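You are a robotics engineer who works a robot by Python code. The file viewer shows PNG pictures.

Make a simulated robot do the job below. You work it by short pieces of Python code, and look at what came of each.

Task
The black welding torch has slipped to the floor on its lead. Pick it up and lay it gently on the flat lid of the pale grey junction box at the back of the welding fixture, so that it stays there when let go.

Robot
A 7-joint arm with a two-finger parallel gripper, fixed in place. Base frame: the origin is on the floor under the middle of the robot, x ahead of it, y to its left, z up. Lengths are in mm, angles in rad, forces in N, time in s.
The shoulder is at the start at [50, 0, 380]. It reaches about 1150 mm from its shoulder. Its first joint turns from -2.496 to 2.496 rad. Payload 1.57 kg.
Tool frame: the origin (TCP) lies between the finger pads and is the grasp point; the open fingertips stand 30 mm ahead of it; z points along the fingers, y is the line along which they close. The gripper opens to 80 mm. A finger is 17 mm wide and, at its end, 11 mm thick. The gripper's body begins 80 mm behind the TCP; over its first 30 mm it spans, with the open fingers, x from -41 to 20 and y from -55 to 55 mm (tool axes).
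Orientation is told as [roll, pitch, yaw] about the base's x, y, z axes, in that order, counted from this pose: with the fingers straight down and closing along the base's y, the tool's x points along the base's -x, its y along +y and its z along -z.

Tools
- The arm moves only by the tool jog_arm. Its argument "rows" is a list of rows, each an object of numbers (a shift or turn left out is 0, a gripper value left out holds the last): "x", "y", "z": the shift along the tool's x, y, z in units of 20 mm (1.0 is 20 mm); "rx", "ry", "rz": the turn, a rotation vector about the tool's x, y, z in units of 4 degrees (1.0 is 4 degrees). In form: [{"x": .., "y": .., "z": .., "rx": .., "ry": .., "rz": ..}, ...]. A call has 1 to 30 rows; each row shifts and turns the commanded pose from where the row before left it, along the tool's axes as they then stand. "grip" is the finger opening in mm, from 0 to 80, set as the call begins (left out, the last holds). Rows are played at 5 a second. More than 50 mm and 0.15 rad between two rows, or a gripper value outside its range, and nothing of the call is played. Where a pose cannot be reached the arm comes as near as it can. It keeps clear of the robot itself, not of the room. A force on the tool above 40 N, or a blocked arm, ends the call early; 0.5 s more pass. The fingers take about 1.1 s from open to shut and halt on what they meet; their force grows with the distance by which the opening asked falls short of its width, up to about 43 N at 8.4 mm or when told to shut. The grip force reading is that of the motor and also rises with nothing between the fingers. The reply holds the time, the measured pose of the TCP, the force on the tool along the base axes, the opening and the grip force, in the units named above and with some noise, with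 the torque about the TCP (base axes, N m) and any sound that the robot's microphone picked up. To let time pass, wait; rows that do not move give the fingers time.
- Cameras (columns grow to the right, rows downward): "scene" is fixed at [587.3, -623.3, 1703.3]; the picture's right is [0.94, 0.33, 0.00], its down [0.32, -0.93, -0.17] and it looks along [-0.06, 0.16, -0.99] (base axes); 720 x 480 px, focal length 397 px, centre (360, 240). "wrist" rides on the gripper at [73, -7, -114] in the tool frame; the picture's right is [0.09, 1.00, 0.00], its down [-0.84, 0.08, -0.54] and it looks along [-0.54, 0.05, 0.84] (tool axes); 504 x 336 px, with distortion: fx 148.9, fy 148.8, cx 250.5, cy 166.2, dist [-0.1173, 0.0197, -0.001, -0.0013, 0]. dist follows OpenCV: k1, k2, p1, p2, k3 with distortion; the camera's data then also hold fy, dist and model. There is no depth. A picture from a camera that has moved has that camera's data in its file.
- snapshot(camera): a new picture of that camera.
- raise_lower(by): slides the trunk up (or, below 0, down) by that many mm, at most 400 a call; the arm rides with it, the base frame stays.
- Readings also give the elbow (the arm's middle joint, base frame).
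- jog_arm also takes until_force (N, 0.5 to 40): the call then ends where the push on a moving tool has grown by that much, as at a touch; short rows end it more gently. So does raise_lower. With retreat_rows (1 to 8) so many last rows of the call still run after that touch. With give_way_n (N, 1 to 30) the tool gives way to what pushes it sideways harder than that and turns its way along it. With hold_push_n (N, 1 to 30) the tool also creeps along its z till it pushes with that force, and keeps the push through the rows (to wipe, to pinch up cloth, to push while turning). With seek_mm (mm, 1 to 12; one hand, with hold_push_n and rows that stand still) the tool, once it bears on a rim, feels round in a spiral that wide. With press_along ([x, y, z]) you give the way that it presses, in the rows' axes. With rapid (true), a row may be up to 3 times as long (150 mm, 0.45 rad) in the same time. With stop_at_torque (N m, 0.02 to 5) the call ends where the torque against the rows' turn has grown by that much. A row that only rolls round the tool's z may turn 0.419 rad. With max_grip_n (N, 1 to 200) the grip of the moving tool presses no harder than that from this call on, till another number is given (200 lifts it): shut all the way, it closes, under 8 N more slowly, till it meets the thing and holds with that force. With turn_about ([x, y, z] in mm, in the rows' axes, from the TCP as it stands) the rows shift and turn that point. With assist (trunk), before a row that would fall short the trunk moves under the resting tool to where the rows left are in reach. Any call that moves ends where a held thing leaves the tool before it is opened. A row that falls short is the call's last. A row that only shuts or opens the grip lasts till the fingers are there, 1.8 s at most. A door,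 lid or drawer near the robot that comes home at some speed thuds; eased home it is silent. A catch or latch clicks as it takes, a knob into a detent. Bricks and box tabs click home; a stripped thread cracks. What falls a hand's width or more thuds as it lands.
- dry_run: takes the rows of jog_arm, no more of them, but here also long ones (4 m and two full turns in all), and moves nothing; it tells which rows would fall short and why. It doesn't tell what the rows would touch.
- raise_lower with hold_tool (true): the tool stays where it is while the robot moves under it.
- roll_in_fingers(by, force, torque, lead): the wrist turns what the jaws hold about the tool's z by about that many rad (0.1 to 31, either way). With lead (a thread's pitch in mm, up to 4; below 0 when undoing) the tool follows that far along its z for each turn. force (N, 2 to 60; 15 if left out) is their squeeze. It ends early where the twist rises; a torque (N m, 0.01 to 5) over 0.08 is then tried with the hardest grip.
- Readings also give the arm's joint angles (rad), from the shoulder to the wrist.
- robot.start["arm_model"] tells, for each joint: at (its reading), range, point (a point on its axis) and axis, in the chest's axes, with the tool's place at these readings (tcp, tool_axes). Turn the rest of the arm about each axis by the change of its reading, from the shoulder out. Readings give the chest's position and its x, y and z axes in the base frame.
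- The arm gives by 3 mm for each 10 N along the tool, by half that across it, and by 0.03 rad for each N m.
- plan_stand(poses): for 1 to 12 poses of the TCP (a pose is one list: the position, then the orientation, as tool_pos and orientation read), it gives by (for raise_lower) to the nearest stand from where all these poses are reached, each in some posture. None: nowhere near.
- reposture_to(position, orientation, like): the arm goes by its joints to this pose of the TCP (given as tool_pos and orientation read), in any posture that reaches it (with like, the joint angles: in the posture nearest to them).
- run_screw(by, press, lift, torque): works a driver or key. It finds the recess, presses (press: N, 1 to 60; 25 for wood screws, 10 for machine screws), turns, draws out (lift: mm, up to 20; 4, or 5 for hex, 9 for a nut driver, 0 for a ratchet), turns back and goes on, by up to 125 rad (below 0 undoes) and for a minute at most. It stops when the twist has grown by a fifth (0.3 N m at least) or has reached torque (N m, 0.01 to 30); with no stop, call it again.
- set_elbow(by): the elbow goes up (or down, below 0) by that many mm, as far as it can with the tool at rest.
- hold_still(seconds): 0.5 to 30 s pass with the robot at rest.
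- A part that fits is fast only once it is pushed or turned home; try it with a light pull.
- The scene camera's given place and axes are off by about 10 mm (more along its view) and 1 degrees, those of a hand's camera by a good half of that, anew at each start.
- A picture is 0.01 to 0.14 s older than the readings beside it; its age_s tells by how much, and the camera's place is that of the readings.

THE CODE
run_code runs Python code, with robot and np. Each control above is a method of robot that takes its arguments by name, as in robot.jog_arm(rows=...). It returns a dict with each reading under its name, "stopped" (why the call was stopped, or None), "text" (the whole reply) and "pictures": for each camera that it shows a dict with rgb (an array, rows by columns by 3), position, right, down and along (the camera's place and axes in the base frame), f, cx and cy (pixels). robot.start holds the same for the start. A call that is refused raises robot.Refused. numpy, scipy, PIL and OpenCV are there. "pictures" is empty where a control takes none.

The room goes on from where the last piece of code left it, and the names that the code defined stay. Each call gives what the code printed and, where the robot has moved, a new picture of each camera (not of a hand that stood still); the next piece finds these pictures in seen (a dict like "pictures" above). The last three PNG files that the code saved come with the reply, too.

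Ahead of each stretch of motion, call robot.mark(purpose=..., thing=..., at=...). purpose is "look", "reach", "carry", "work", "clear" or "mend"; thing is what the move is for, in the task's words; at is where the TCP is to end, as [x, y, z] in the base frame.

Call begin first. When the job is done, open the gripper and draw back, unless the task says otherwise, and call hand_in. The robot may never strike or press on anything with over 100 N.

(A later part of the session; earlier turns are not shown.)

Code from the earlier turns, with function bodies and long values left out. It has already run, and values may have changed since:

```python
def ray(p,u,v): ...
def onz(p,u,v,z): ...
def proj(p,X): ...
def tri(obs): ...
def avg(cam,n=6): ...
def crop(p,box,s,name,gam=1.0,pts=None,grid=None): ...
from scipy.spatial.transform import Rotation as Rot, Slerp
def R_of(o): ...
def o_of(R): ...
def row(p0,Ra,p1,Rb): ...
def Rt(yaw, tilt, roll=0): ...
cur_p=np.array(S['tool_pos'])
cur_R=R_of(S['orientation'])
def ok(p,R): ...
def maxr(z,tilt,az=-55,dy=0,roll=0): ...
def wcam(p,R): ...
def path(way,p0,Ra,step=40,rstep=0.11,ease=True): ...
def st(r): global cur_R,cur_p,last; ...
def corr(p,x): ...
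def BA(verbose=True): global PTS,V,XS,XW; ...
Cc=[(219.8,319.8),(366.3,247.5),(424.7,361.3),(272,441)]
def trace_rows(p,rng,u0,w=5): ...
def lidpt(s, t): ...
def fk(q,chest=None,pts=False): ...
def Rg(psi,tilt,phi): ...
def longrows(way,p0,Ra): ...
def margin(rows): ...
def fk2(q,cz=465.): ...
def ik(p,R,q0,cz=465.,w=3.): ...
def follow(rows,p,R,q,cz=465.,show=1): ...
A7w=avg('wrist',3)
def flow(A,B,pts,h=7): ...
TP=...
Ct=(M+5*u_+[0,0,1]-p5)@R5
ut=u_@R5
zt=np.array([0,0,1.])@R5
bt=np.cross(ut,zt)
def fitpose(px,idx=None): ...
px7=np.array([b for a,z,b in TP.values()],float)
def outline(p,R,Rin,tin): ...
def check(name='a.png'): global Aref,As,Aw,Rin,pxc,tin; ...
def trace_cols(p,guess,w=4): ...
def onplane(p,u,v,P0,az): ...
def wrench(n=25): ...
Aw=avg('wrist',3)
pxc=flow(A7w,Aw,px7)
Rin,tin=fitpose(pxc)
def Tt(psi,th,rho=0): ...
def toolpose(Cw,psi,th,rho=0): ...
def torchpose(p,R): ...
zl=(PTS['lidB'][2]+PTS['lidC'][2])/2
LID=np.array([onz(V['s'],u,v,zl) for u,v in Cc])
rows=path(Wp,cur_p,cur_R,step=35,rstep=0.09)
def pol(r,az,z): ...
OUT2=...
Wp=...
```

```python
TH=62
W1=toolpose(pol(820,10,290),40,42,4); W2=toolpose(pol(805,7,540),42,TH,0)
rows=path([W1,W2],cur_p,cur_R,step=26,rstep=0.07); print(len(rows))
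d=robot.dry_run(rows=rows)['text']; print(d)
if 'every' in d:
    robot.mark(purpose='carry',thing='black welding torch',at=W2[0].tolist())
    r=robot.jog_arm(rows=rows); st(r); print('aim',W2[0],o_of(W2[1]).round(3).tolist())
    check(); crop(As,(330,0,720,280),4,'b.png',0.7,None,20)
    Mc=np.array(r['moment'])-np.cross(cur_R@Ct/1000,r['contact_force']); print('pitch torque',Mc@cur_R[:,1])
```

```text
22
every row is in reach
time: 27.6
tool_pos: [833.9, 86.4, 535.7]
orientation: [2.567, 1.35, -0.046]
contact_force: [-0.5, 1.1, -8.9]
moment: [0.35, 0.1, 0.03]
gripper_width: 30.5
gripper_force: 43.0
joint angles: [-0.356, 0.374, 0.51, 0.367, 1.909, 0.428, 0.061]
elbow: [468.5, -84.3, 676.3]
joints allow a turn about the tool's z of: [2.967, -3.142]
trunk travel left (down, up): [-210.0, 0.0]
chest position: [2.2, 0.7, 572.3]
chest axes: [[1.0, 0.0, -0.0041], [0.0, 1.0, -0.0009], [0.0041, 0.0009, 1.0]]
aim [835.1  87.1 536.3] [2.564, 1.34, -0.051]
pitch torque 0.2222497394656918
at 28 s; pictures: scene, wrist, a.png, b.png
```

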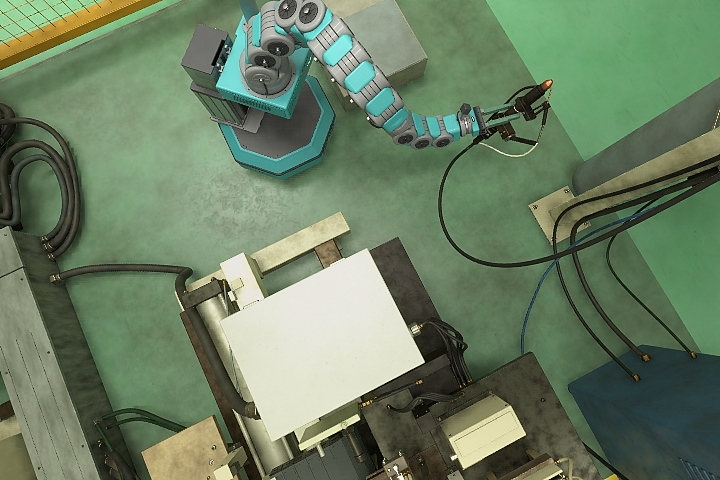

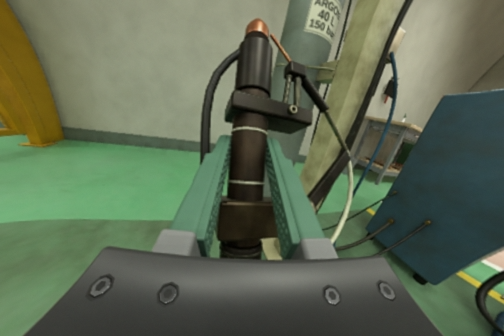

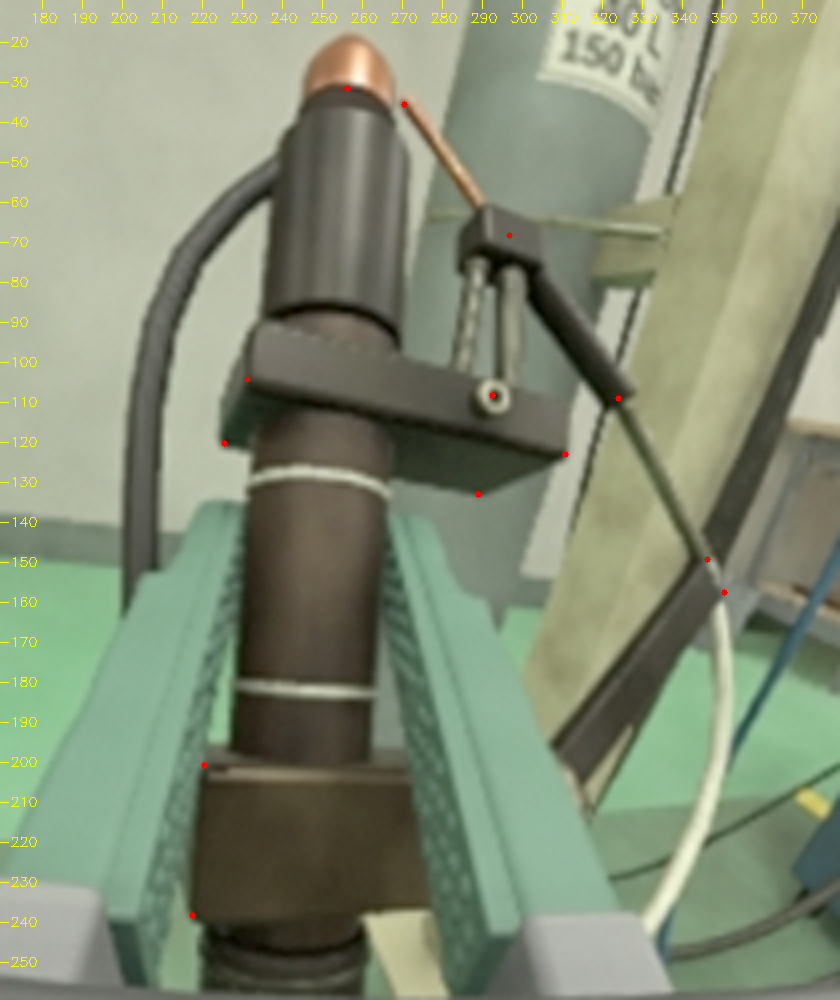

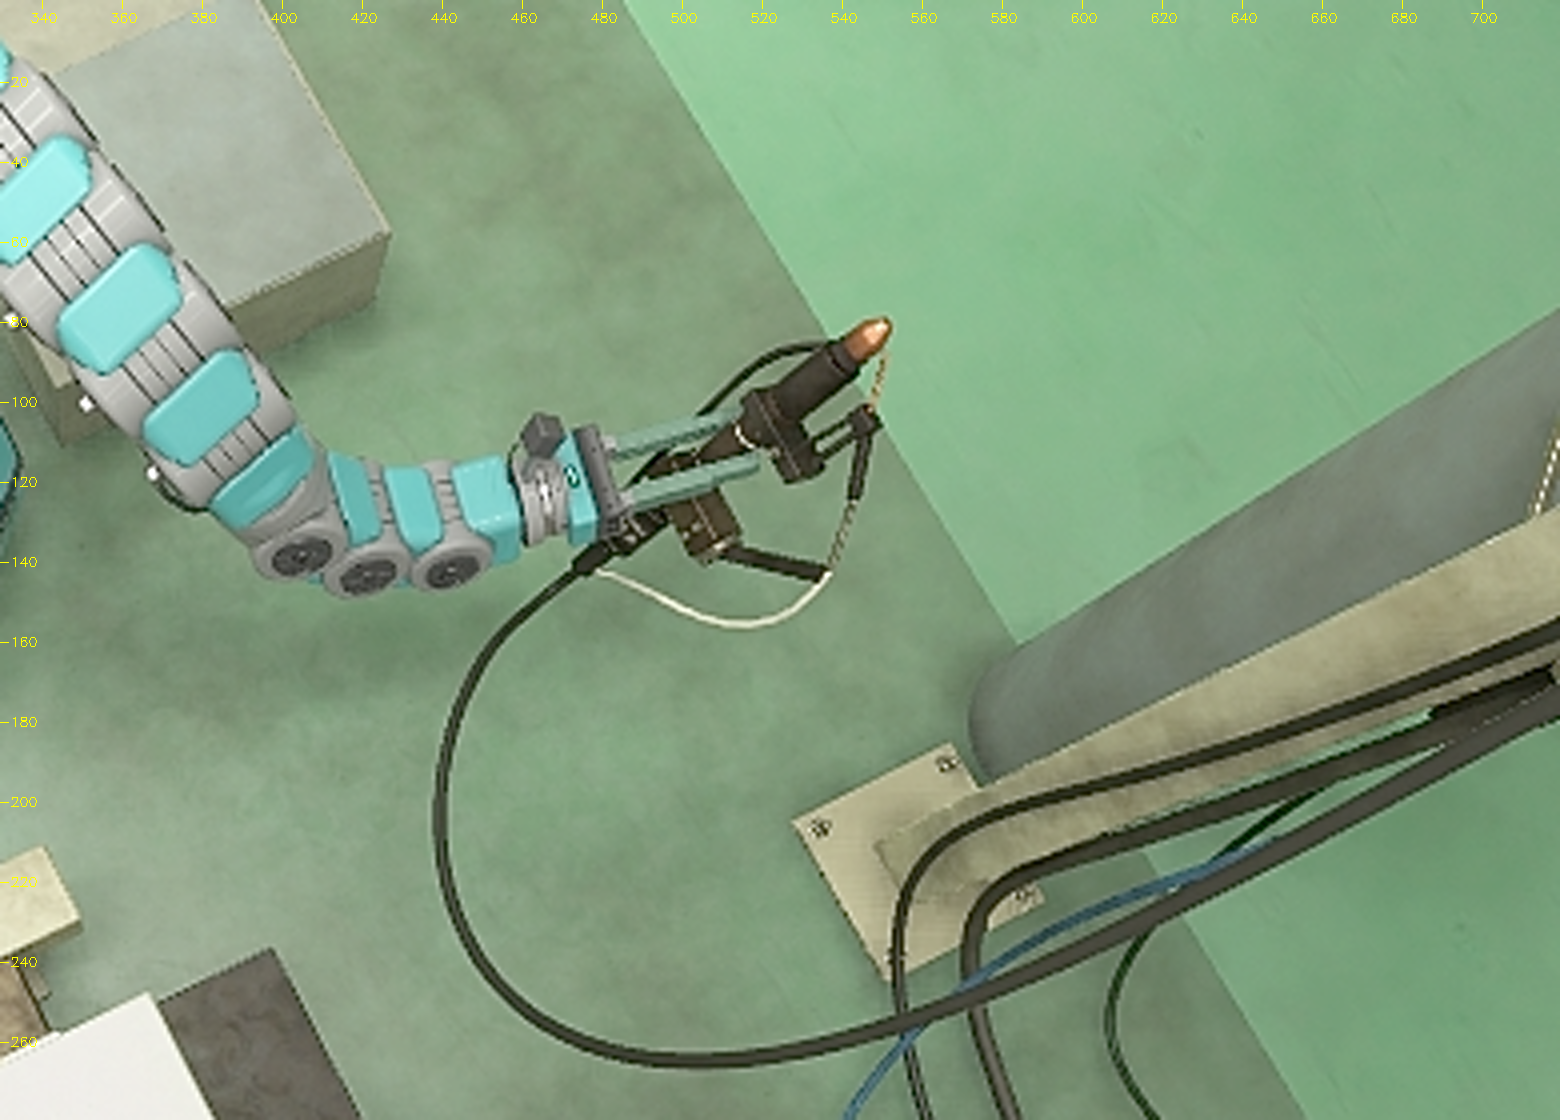

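```python
pxc=np.array([(256.3,30.3),(292.8,108.3),(349.5,154)],float)*0+0 if False else pxc
A9w=avg('wrist',3)
names=list(TP); sel=[names.index(k) for k in ('bolt2','br2RR','br2bR','blkRL','blkFL','wire','noz')]
px9=np.array([(292.8,108.3),(310.7,123),(289,133),(217.5,238),(220.5,201),(270.7,34.3),(256.3,30.7)])
Rin,tin=fitpose(px9,sel)
e1=(LID[1]-LID[0]);e1/=np.linalg.norm(e1); e2=np.array([e1[1],-e1[0],0])
E0=(LID[0]+LID[1])/2
def under():
    a=np.arange(-195,147,2.); z=np.where(a<-142,-10.5,np.where(a<-73,-18,np.where(a<-46,-21,np.where(a<27,-16,np.where(a<42,-19,-16)))))
    return np.c_[a,0*a,z]
UN=np.r_[under(),OUT2]
def clearance(Cw,psi,th,rho=0):
    X=Cw+UN@Tt(psi,th,rho).T; m=((X-E0)@e2>-1)&(np.abs((X-E0)@e1)<195)
    return (X[m,2]-zl).min() if m.any() else 999
def lay(s,d,psi,th,c):
    Cw=E0+s*e1+d*e2; Cw=Cw+[0,0,c-clearance(Cw,psi,th)]; return Cw
LAY=[(85,85,-25,55,30),(78,108,-32,40,12),(70,132,-38,25,8),(62,150,-43,12,6),(60,153,-45,6,3)]
for a in LAY:
    Cw=lay(*a); print(a,Cw,'r',np.linalg.norm(Cw[:2]-[50,0]).round(),'az',np.degrees(np.arctan2(Cw[1],Cw[0]-50)).round())
CAR=[toolpose(pol(795,-3,800),32,62,0),toolpose(pol(780,-22,945),12,60,0),toolpose(pol(780,-38,960),-6,58,0)]
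LW=[toolpose(lay(*a),a[2],a[3]) for a in LAY]
fin=(LW[-1][0]-[0,0,16],LW[-1][1])
print(robot.dry_run(rows=longrows(CAR+LW+[fin],cur_p,cur_R))['text'])
rows=path(CAR+LW[:1],cur_p,cur_R,step=36,rstep=0.08); print(len(rows))
print(robot.dry_run(rows=rows[:30])['text'])
q,P=follow(rows,cur_p,cur_R,last['joint angles'],577,3); print(P[5:])
p,R=cur_p,cur_R
for i,rw in enumerate(rows):
    p=p+R@np.array([rw[k] for k in 'xyz'])*20; R=R@Rot.from_rotvec(np.radians(4)*np.array([rw['r'+k] for k in 'xyz'])).as_matrix()
    if i>12: tp=torchpose(p,R); rear=tp[0]+Tt(*tp[1:])@[-195,0,0]; print(i,'clear',round(clearance(*tp)),'rear s,d,z',round((rear-E0)@e1),round((rear-E0)@e2),round(rear[2]))
```

```text
shift along/side/up [ 2.7 -0.5 -1.3] roll(bracket down), pitch(tip up), yaw [7.7 6.6 0.6] rms 1.05
(85, 85, -25, 55, 30) [ 540.4 -628.6  925.7] r 797.0 az -52.0
(78, 108, -32, 40, 12) [ 551.7 -649.8  866.4] r 821.0 az -52.0
(70, 132, -38, 25, 8) [ 563.  -672.4  832.3] r 846.0 az -53.0
(62, 150, -43, 12, 6) [ 570.1 -690.8  801.1] r 865.0 az -53.0
(60, 153, -45, 6, 3) [ 570.8 -694.3  783.7] r 868.0 az -53.0
every row is in reach
30
every row is in reach
0 [834.  83. 549.] [-0.35, 0.37, 0.51, 0.37, 1.91, 0.42, 0.06] err 0.0 lead 154
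3 [833.  47. 647.] [-0.26, 0.29, 0.51, 0.39, 1.88, 0.35, 0.02] err 0.0 lead 172
6 [831.  -5. 739.] [-0.18, 0.22, 0.49, 0.4, 1.88, 0.29, 0.08] err 0.0 lead 230
9 [827. -67. 813.] [-0.1, 0.19, 0.45, 0.39, 1.87, 0.25, 0.19] err 0.0 lead 295
12 [ 807. -150.  879.] [-0.0, 0.15, 0.42, 0.37, 1.86, 0.21, 0.3] err 0.0 lead 374
15 [ 775. -245.  929.] [0.13, 0.13, 0.38, 0.35, 1.76, 0.18, 0.49] err 0.0 lead 458
18 [ 736. -337.  948.] [0.25, 0.13, 0.37, 0.34, 1.71, 0.17, 0.58] err 0.0 lead 527
21 [ 681. -429.  956.] [0.38, 0.12, 0.37, 0.34, 1.67, 0.15, 0.62] err 0.0 lead 603
24 [ 619. -514.  955.] [0.48, 0.12, 0.38, 0.33, 1.66, 0.13, 0.61] err 0.0 lead 679
27 [ 551. -593.  935.] [0.52, 0.11, 0.43, 0.33, 1.73, 0.09, 0.44] err 0.0 lead 749
29 [ 524. -620.  925.] [0.52, 0.11, 0.46, 0.32, 1.77, 0.08, 0.34] err 0.0 lead 773
[[  78.1 -119.6  887.7]
 [  81.4 -184.5  918.8]
 [ 103.7 -250.4  937.1]
 [ 142.8 -310.8  940.7]
 [ 194.8 -359.3  929.2]
 [ 240.2 -401.7  919.1]
 [ 294.5 -448.5  912.8]
 [ 350.9 -493.3  911.8]
 [ 399.2 -528.7  915.4]
 [ 524.1 -620.1  924.5]]
13 clear 999 rear s,d,z 513 -81 731
14 clear 999 rear s,d,z 483 -69 748
15 clear 999 rear s,d,z 453 -58 762
16 clear 999 rear s,d,z 424 -48 772
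17 clear 999 rear s,d,z 395 -38 778
18 clear 999 rear s,d,z 365 -31 782
19 clear 999 rear s,d,z 333 -25 786
20 clear 999 rear s,d,z 300 -21 790
21 clear 999 rear s,d,z 267 -17 792
22 clear 134 rear s,d,z 234 -14 794
23 clear 134 rear s,d,z 203 -12 795
24 clear 48 rear s,d,z 172 -12 793
25 clear 44 rear s,d,z 141 -13 789
26 clear 39 rear s,d,z 111 -14 783
27 clear 34 rear s,d,z 80 -17 776
28 clear 32 rear s,d,z 57 -19 769
29 clear 30 rear s,d,z 47 -20 766
at 28 s; pictures: scene, wrist
```

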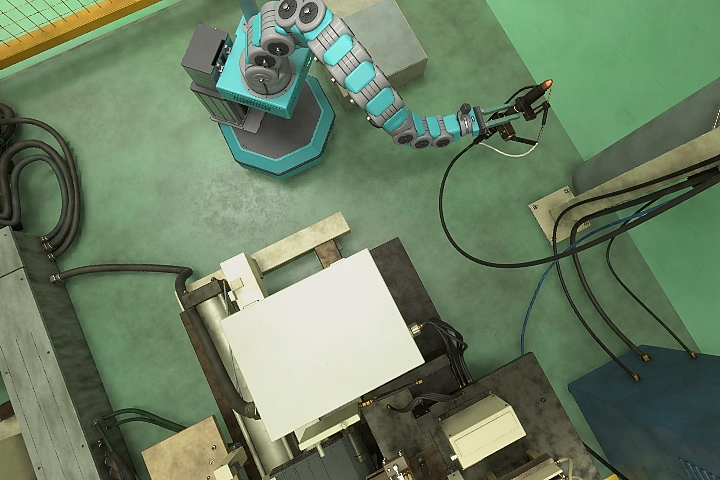

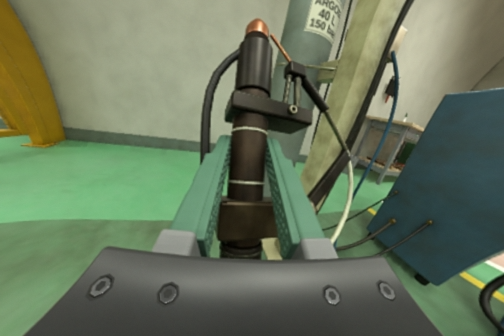

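```python
CAR=[toolpose(pol(790,-3,800),32,62,0),toolpose(pol(765,-22,945),12,60,0),toolpose(pol(760,-39,960),-6,58,0)]
rows=path(CAR+LW[:1],cur_p,cur_R,step=37,rstep=0.08); print(len(rows))
d1=robot.dry_run(rows=rows)['text']; d2=robot.dry_run(rows=longrows(CAR+LW+[fin],cur_p,cur_R))['text']; print(d1,d2)
if 'every' in d1 and 'every' in d2:
    robot.mark(purpose='carry',thing='black welding torch',at=LW[0][0].tolist())
    r=robot.jog_arm(rows=rows); st(r); print('aim',LW[0][0],o_of(LW[0][1]).round(3).tolist())
    pxc=px9; check(); crop(As,(180,140,600,460),3,'b.png',0.8,None,20)
    crop(Aw,(0,0,504,336),3,'c.png',0.8,None,20)
    Mc=np.array(r['moment'])-np.cross(cur_R@Ct/1000,r['contact_force']); print('pitch torque',Mc@cur_R[:,1])
```

```text
29
every row is in reach every row is in reach
time: 35.4
tool_pos: [521.0, -617.4, 921.0]
orientation: [1.996, 1.405, -1.789]
contact_force: [0.1, 0.6, -10.7]
moment: [0.14, 0.0, 0.09]
gripper_width: 30.5
gripper_force: 43.1
joint angles: [0.38, 0.082, 0.559, 0.302, 1.632, 0.054, 0.291]
elbow: [132.3, -310.6, 917.6]
joints allow a turn about the tool's z of: [2.618, -3.84]
trunk travel left (down, up): [-210.0, 0.0]
chest position: [0.5, -2.1, 572.8]
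chest axes: [[1.0, 0.0, -0.0013], [0.0, 1.0, 0.0023], [0.0013, -0.0023, 1.0]]
aim [ 524.1 -620.1  924.5] [1.936, 1.404, -1.842]
pitch torque 0.09193135267093762
at 36 s; pictures: scene, wrist, a.png, b.png, c.png
```

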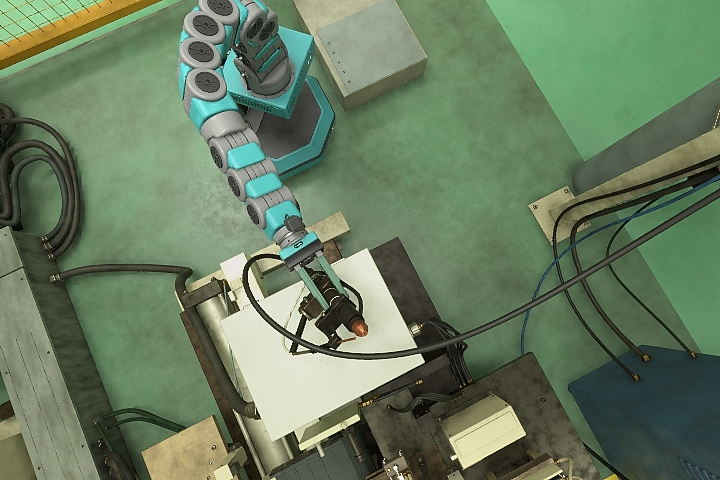

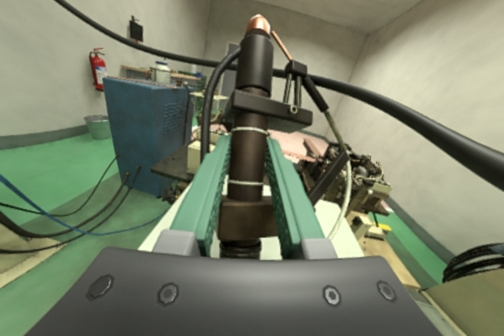

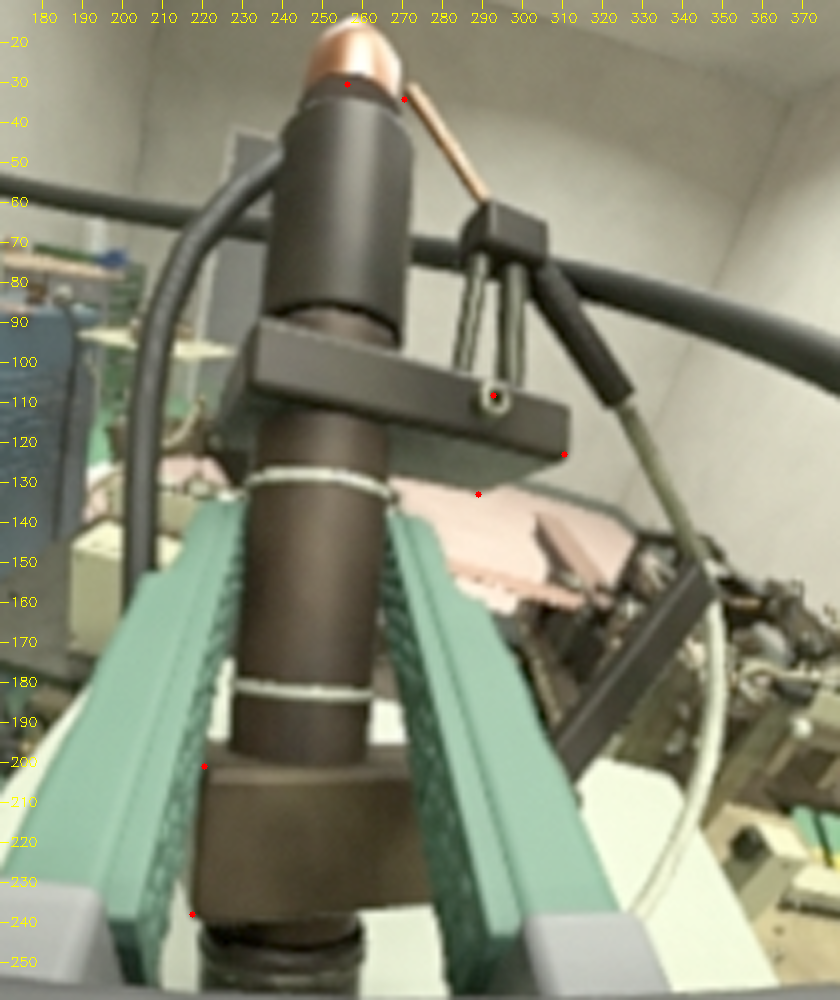

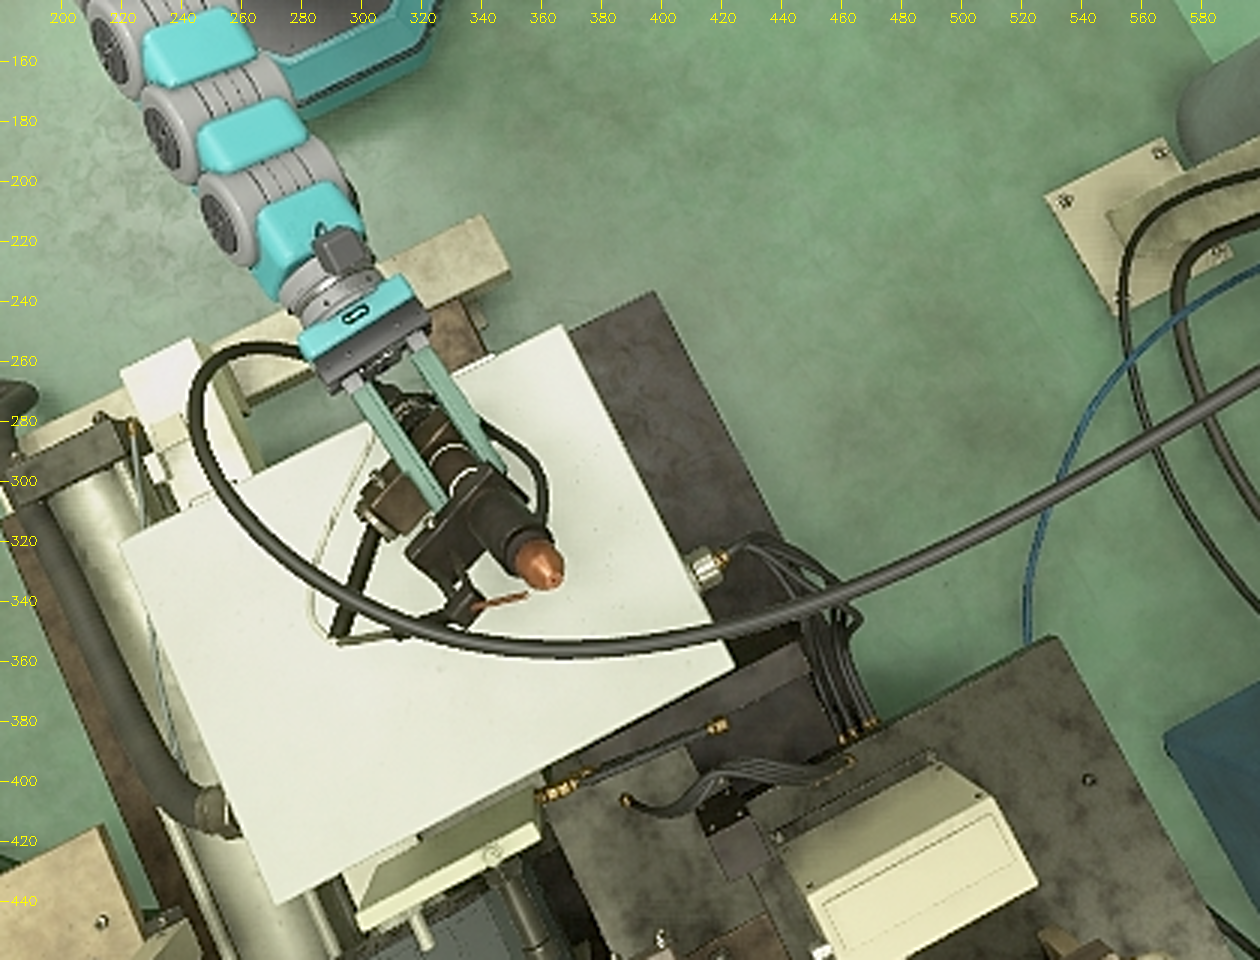

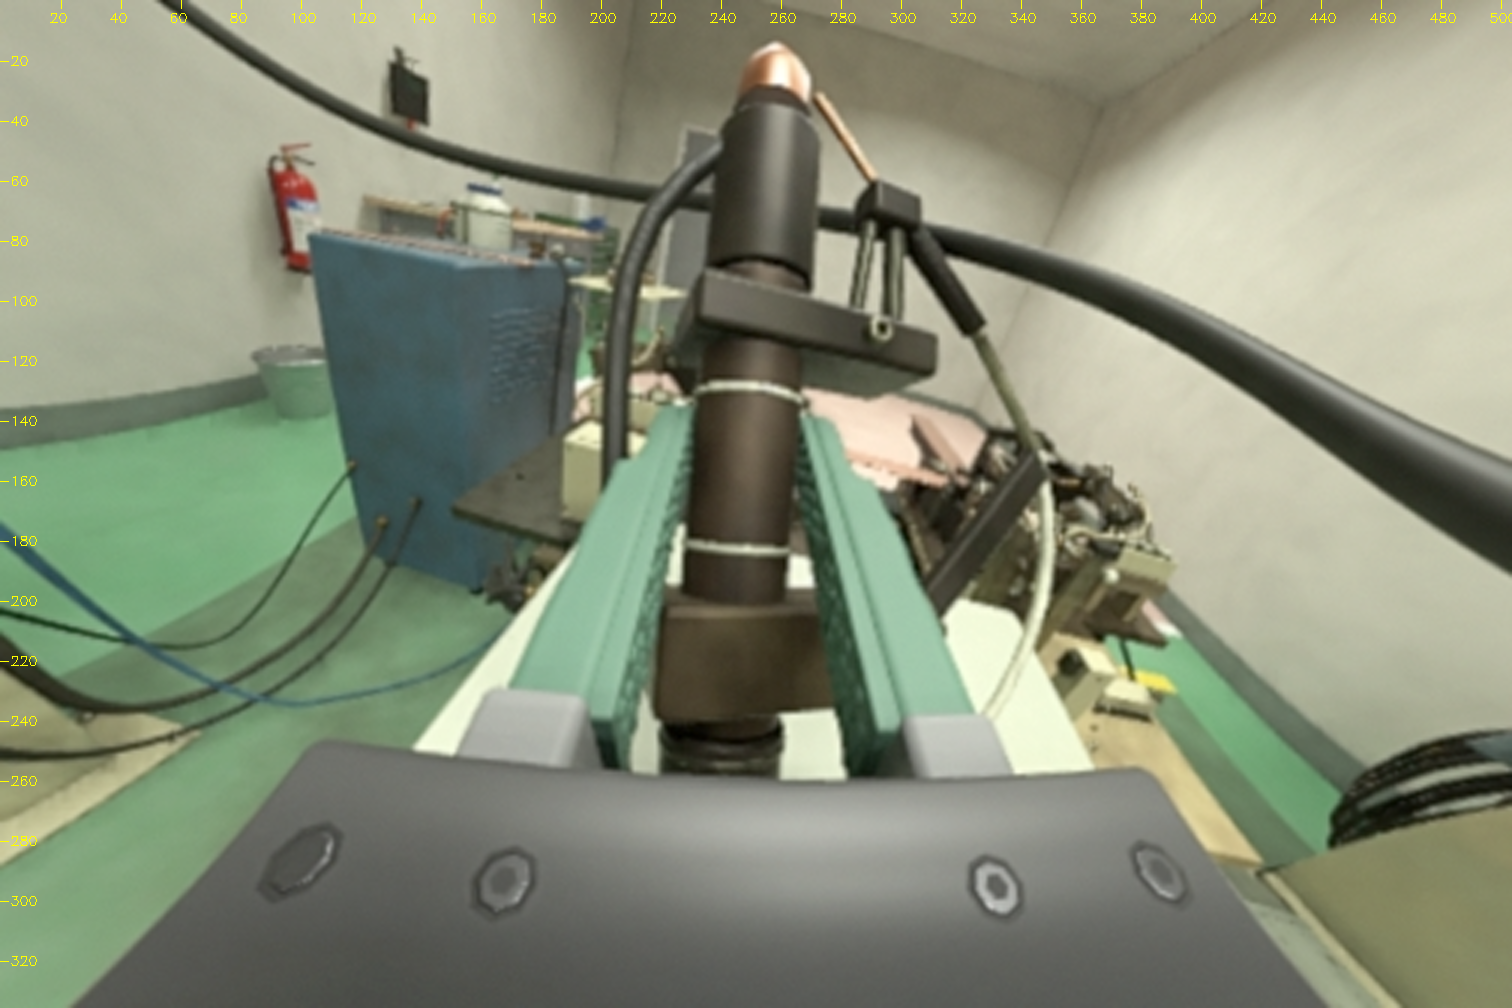

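```python
A10w=avg('wrist',3);A10s=avg('scene',3); p10,R10=cur_p.copy(),cur_R.copy()
W=corr(A10w,XW); Sx=corr(A10s,XS)
ls=np.array([(280,257),(265,255.5),(252,260),(245.5,272),(245.5,287),(252,303),(266,319),(285,333),(305,344),(330,352.5),(360,356.5),(390,355),(420,350),(460,338),(500,321),(550,295),(600,266),(660,228),(719,195)],float)
lsd=np.concatenate([np.linspace(ls[i],ls[i+1],20) for i in range(len(ls)-1)])
for u,v in [(500,168),(460,145),(420,121),(380,99),(340,85),(310,78),(278,73),(235,66),(190,60),(140,49),(100,31),(60,3)]:
    X,e=min((tri([(W,u,v),(Sx,*q)]) for q in lsd),key=lambda a:a[1][0]+(1e3 if (a[0]-W['position'])@W['along']<20 else 0))
    print((u,v),X,e,'s,d',round((X-E0)@e1),round((X-E0)@e2))
px10=np.array([(293,108.7),(311.7,122.5),(289,132),(217.5,239),(220.7,201.5),(272,31),(257.5,28)])
Rin,tin=fitpose(px10,sel); tp=torchpose(cur_p,cur_R); print(tp,'clear',clearance(*tp))
pts=[proj(W,LID[i]+(LID[(i+1)%4]-LID[i])*f) for i in range(4) for f in np.linspace(0,1,12)]
crop(A10w,(120,150,390,270),5,'a.png',1.0,pts,10)
T_=Tt(*tp[1:]); pts=[proj(Sx,tp[0]+T_@np.array(k)) for k in [(146,0,0),(-195,0,0),(12,128,0),(-73,60,21),(27,55,19),(0,0,0)]]
for k in [(146,0,0),(12,128,0)]: X=tp[0]+T_@np.array(k); print(k,X,round((X-E0)@e1),round((X-E0)@e2))
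crop(A10s,(230,220,430,380),7,'b.png',0.8,pts,10)
```

```text
(500, 168) [ 404.2 -688.4  971.5] [0.3, 0.3] s,d -54 31
(460, 145) [ 418.7 -694.6  978.5] [0.2, 0.2] s,d -48 46
(420, 121) [ 442.8 -704.4  986.7] [0.4, 0.4] s,d -38 70
(380, 99) [ 476.6 -712.8  995. ] [0.2, 0.2] s,d -20 99
(340, 85) [ 520.4 -719.5  999.3] [0.5, 0.5] s,d 7 135
(310, 78) [ 557.4 -718.7  999.9] [0.4, 0.4] s,d 33 161
(278, 73) [ 604.5 -711.3  997.9] [0.2, 0.2] s,d 72 189
(235, 66) [ 673.7 -685.6  995.4] [0.4, 0.4] s,d 139 220
(190, 60) [ 749.5 -640.   991.2] [0.4, 0.4] s,d 225 241
(140, 49) [ 833.1 -570.1  994.6] [0.1, 0.1] s,d 333 251
(100, 31) [ 887.  -511.4 1010. ] [0.7, 0.7] s,d 413 247
(60, 3) [ 921.7 -469.4 1029.8] [0.4, 0.4] s,d 467 242
shift along/side/up [ 2.5 -0.6 -0.1] roll(bracket down), pitch(tip up), yaw [8.2 7.9 0.7] rms 1.02
(array([ 536.5, -625.2,  923. ]), np.float64(-25.367539636853692), np.float64(56.74932023161111), np.float64(0.5824496020287618)) clear 26.236807373260945
(146, 0, 0) [ 608.8 -659.5 1045.1] 111 155
(12, 128, 0) [ 488.6 -744.2  932.3] -33 130
at 36 s; pictures: a.png, b.png
```

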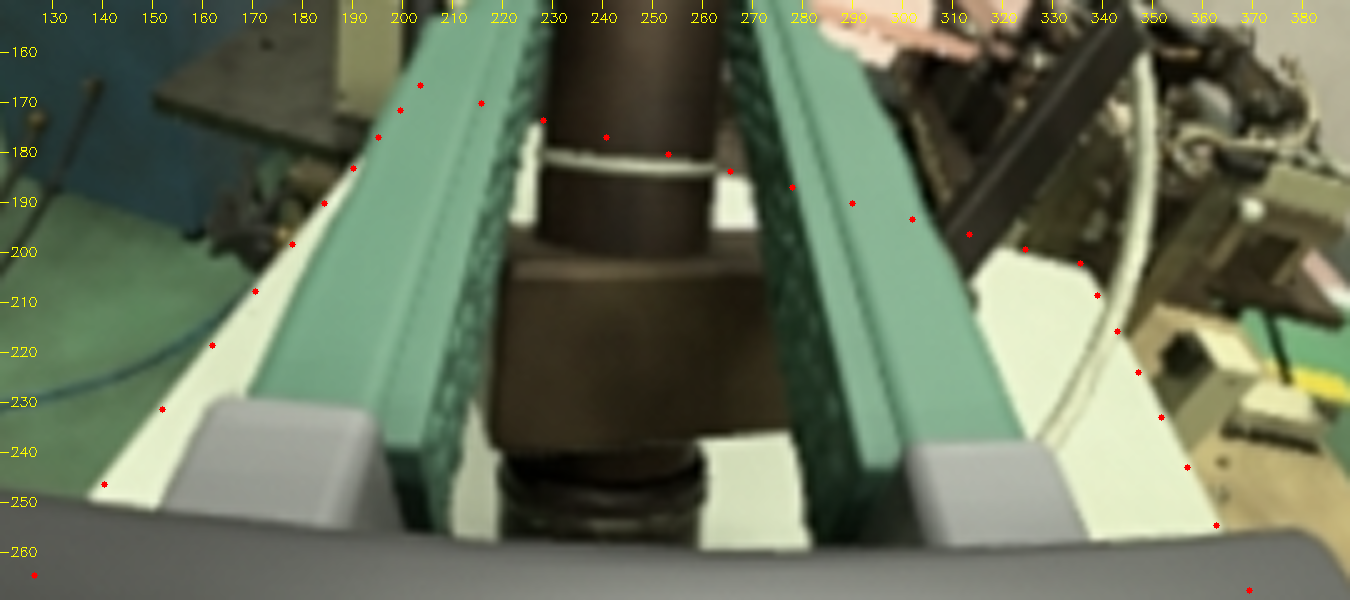

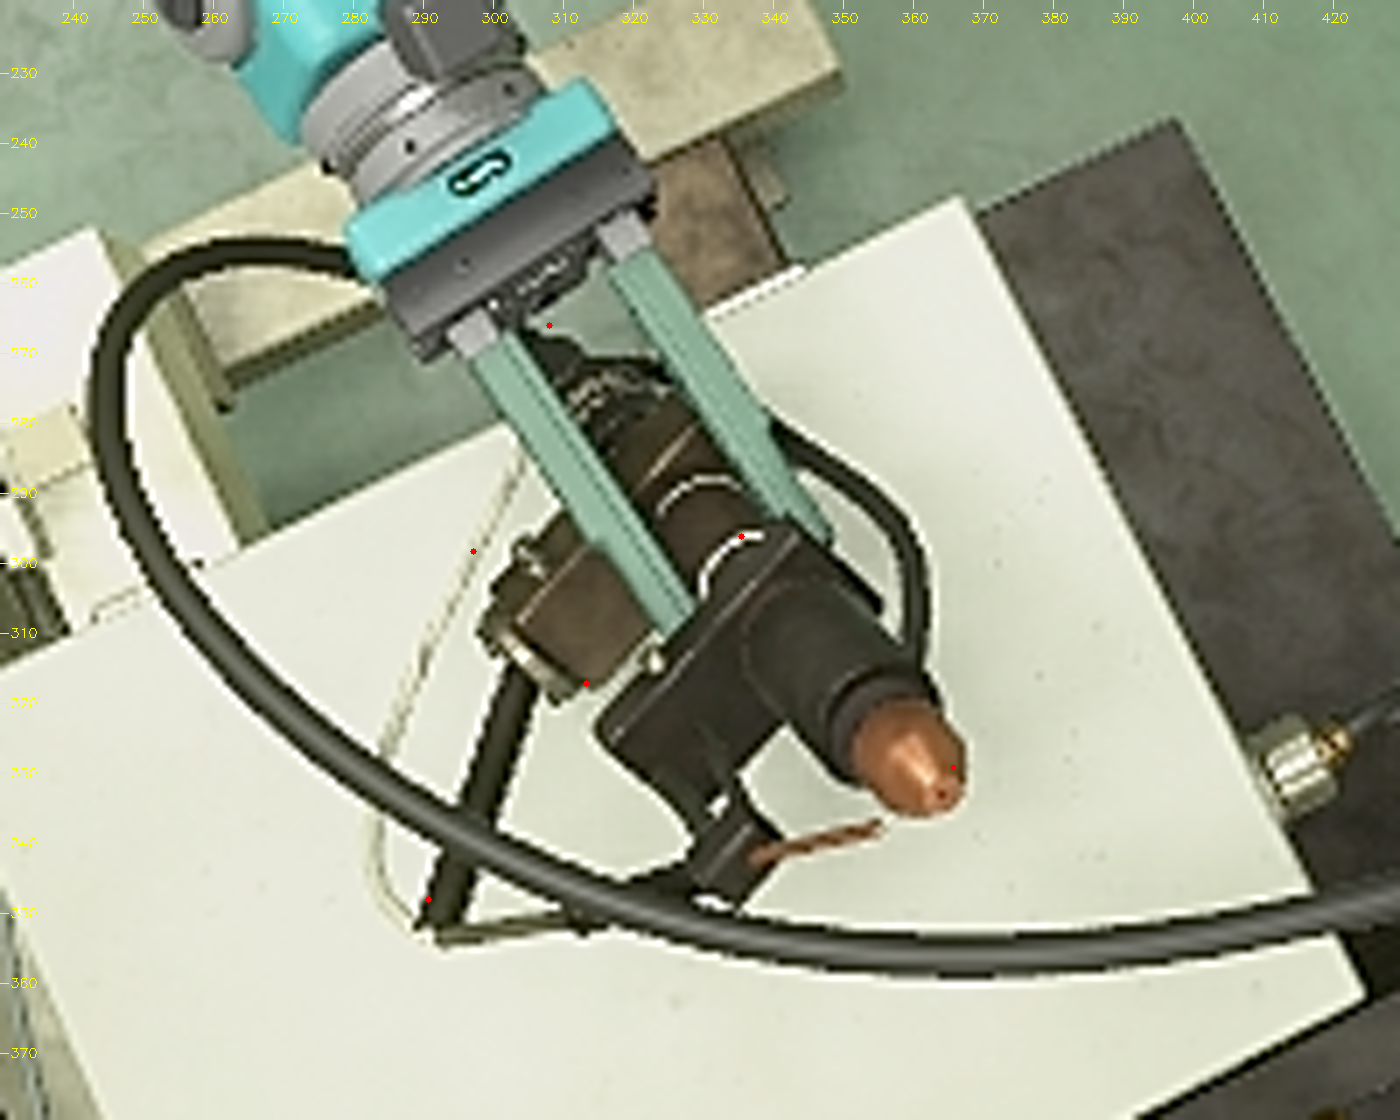

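```python
LD=np.array([[404.2,-688.4,971.5],[442.8,-704.4,986.7],[476.6,-712.8,995.],[520.4,-719.5,999.3],[557.4,-718.7,999.9],[604.5,-711.3,997.9],[673.7,-685.6,995.4],[749.5,-640,991.2],[833.1,-570.1,994.6]])
LDd=np.concatenate([np.linspace(LD[i],LD[i+1],15) for i in range(len(LD)-1)])
EDGE=np.concatenate([np.linspace(a,b,10) for a,b in [((12,128,0),(57,90,0)),((57,90,0),(98,52,0)),((98,52,0),(135,15,0)),((135,15,0),(150,0,0)),((150,0,0),(110,-17,0))]])
def leadgap(Cw,psi,th,rho=0):
    X=Cw+EDGE@Tt(psi,th,rho).T; return np.linalg.norm(X[:,None]-LDd[None],axis=2).min()
C0=tp[0]; print(C0,round((C0-E0)@e1),round((C0-E0)@e2))
for a in [(90,80,-22,36,12),(95,72,-20,36,12)]:
    C1=lay(*a)
    print(a,C1,[ (round(leadgap(C0+(C1-C0)*f,tp[1]+(a[2]-tp[1])*f,tp[2]+(a[3]-tp[2])*f)),round(clearance(C0+(C1-C0)*f,tp[1]+(a[2]-tp[1])*f,tp[2]+(a[3]-tp[2])*f))) for f in np.linspace(0,1,9)])
a=(92,78,-22,36,12); Wn=toolpose(lay(*a),a[2],a[3])
LW=[toolpose(lay(*b),b[2],b[3]) for b in LAY]; fin=(LW[-1][0]-[0,0,16],LW[-1][1])
rows=path([Wn],cur_p,cur_R,step=12,rstep=0.045)
d1=robot.dry_run(rows=rows)['text']; d2=robot.dry_run(rows=longrows([Wn]+LW[2:]+[fin],cur_p,cur_R))['text']; print(len(rows),d1,d2)
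```

```text
[ 536.5 -625.2  923. ] 85 80
(90, 80, -22, 36, 12) [ 540.4 -621.5  845.7] [(16, 26), (22, 29), (26, 31), (31, 27), (33, 21), (36, 19), (43, 17), (54, 15), (67, 12)]
(95, 72, -20, 36, 12) [ 538.3 -612.3  839.8] [(16, 26), (23, 30), (29, 31), (36, 25), (39, 20), (44, 19), (53, 18), (64, 15), (77, 12)]
11 every row is in reach every row is in reach
at 36 s; pictures: scene, wrist
```

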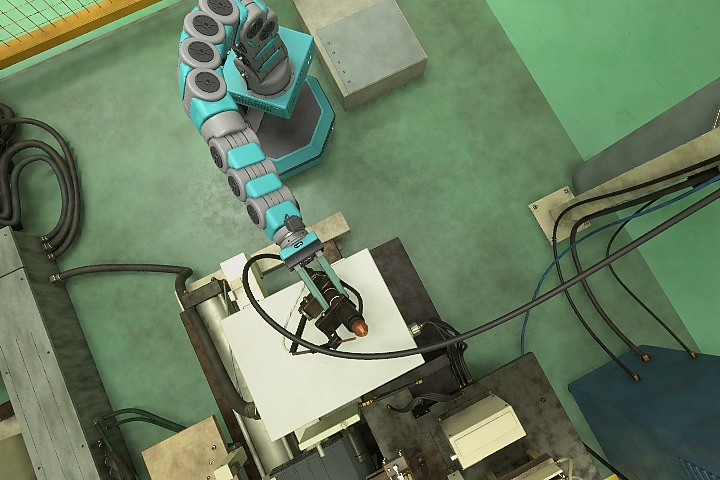

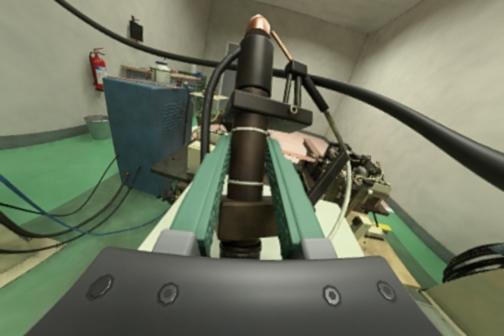

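```python
robot.mark(purpose='carry',thing='black welding torch',at=Wn[0].tolist())
r=robot.jog_arm(rows=rows); st(r); print('aim',Wn[0],o_of(Wn[1]).round(3).tolist())
pxc=px10; check(); crop(As,(180,160,500,420),5,'b.png',0.8,None,20)
crop(Aw,(0,0,504,336),3,'c.png',0.8,None,20)
Mc=np.array(r['moment'])-np.cross(cur_R@Ct/1000,r['contact_force']); print('pitch torque',Mc@cur_R[:,1])
```

```text
time: 38.6
tool_pos: [522.9, -613.7, 847.6]
orientation: [0.651, 1.207, -3.05]
contact_force: [-0.6, 0.6, -9.6]
moment: [0.15, -0.06, 0.11]
gripper_width: 30.5
gripper_force: 43.2
joint angles: [1.025, 0.152, 0.051, 0.349, 1.4, 0.145, 1.29]
elbow: [189.7, -285.0, 990.6]
joints allow a turn about the tool's z of: [1.745, -5.236]
trunk travel left (down, up): [-210.0, 0.0]
chest position: [0.6, -2.1, 572.8]
chest axes: [[1.0, -0.0001, -0.0015], [0.0001, 1.0, 0.0024], [0.0015, -0.0024, 1.0]]
aim [ 524.9 -611.8  848.8] [0.664, 1.205, -3.04]
pitch torque 0.1412930446232512
at 39 s; pictures: scene, wrist, a.png, b.png, c.png
```

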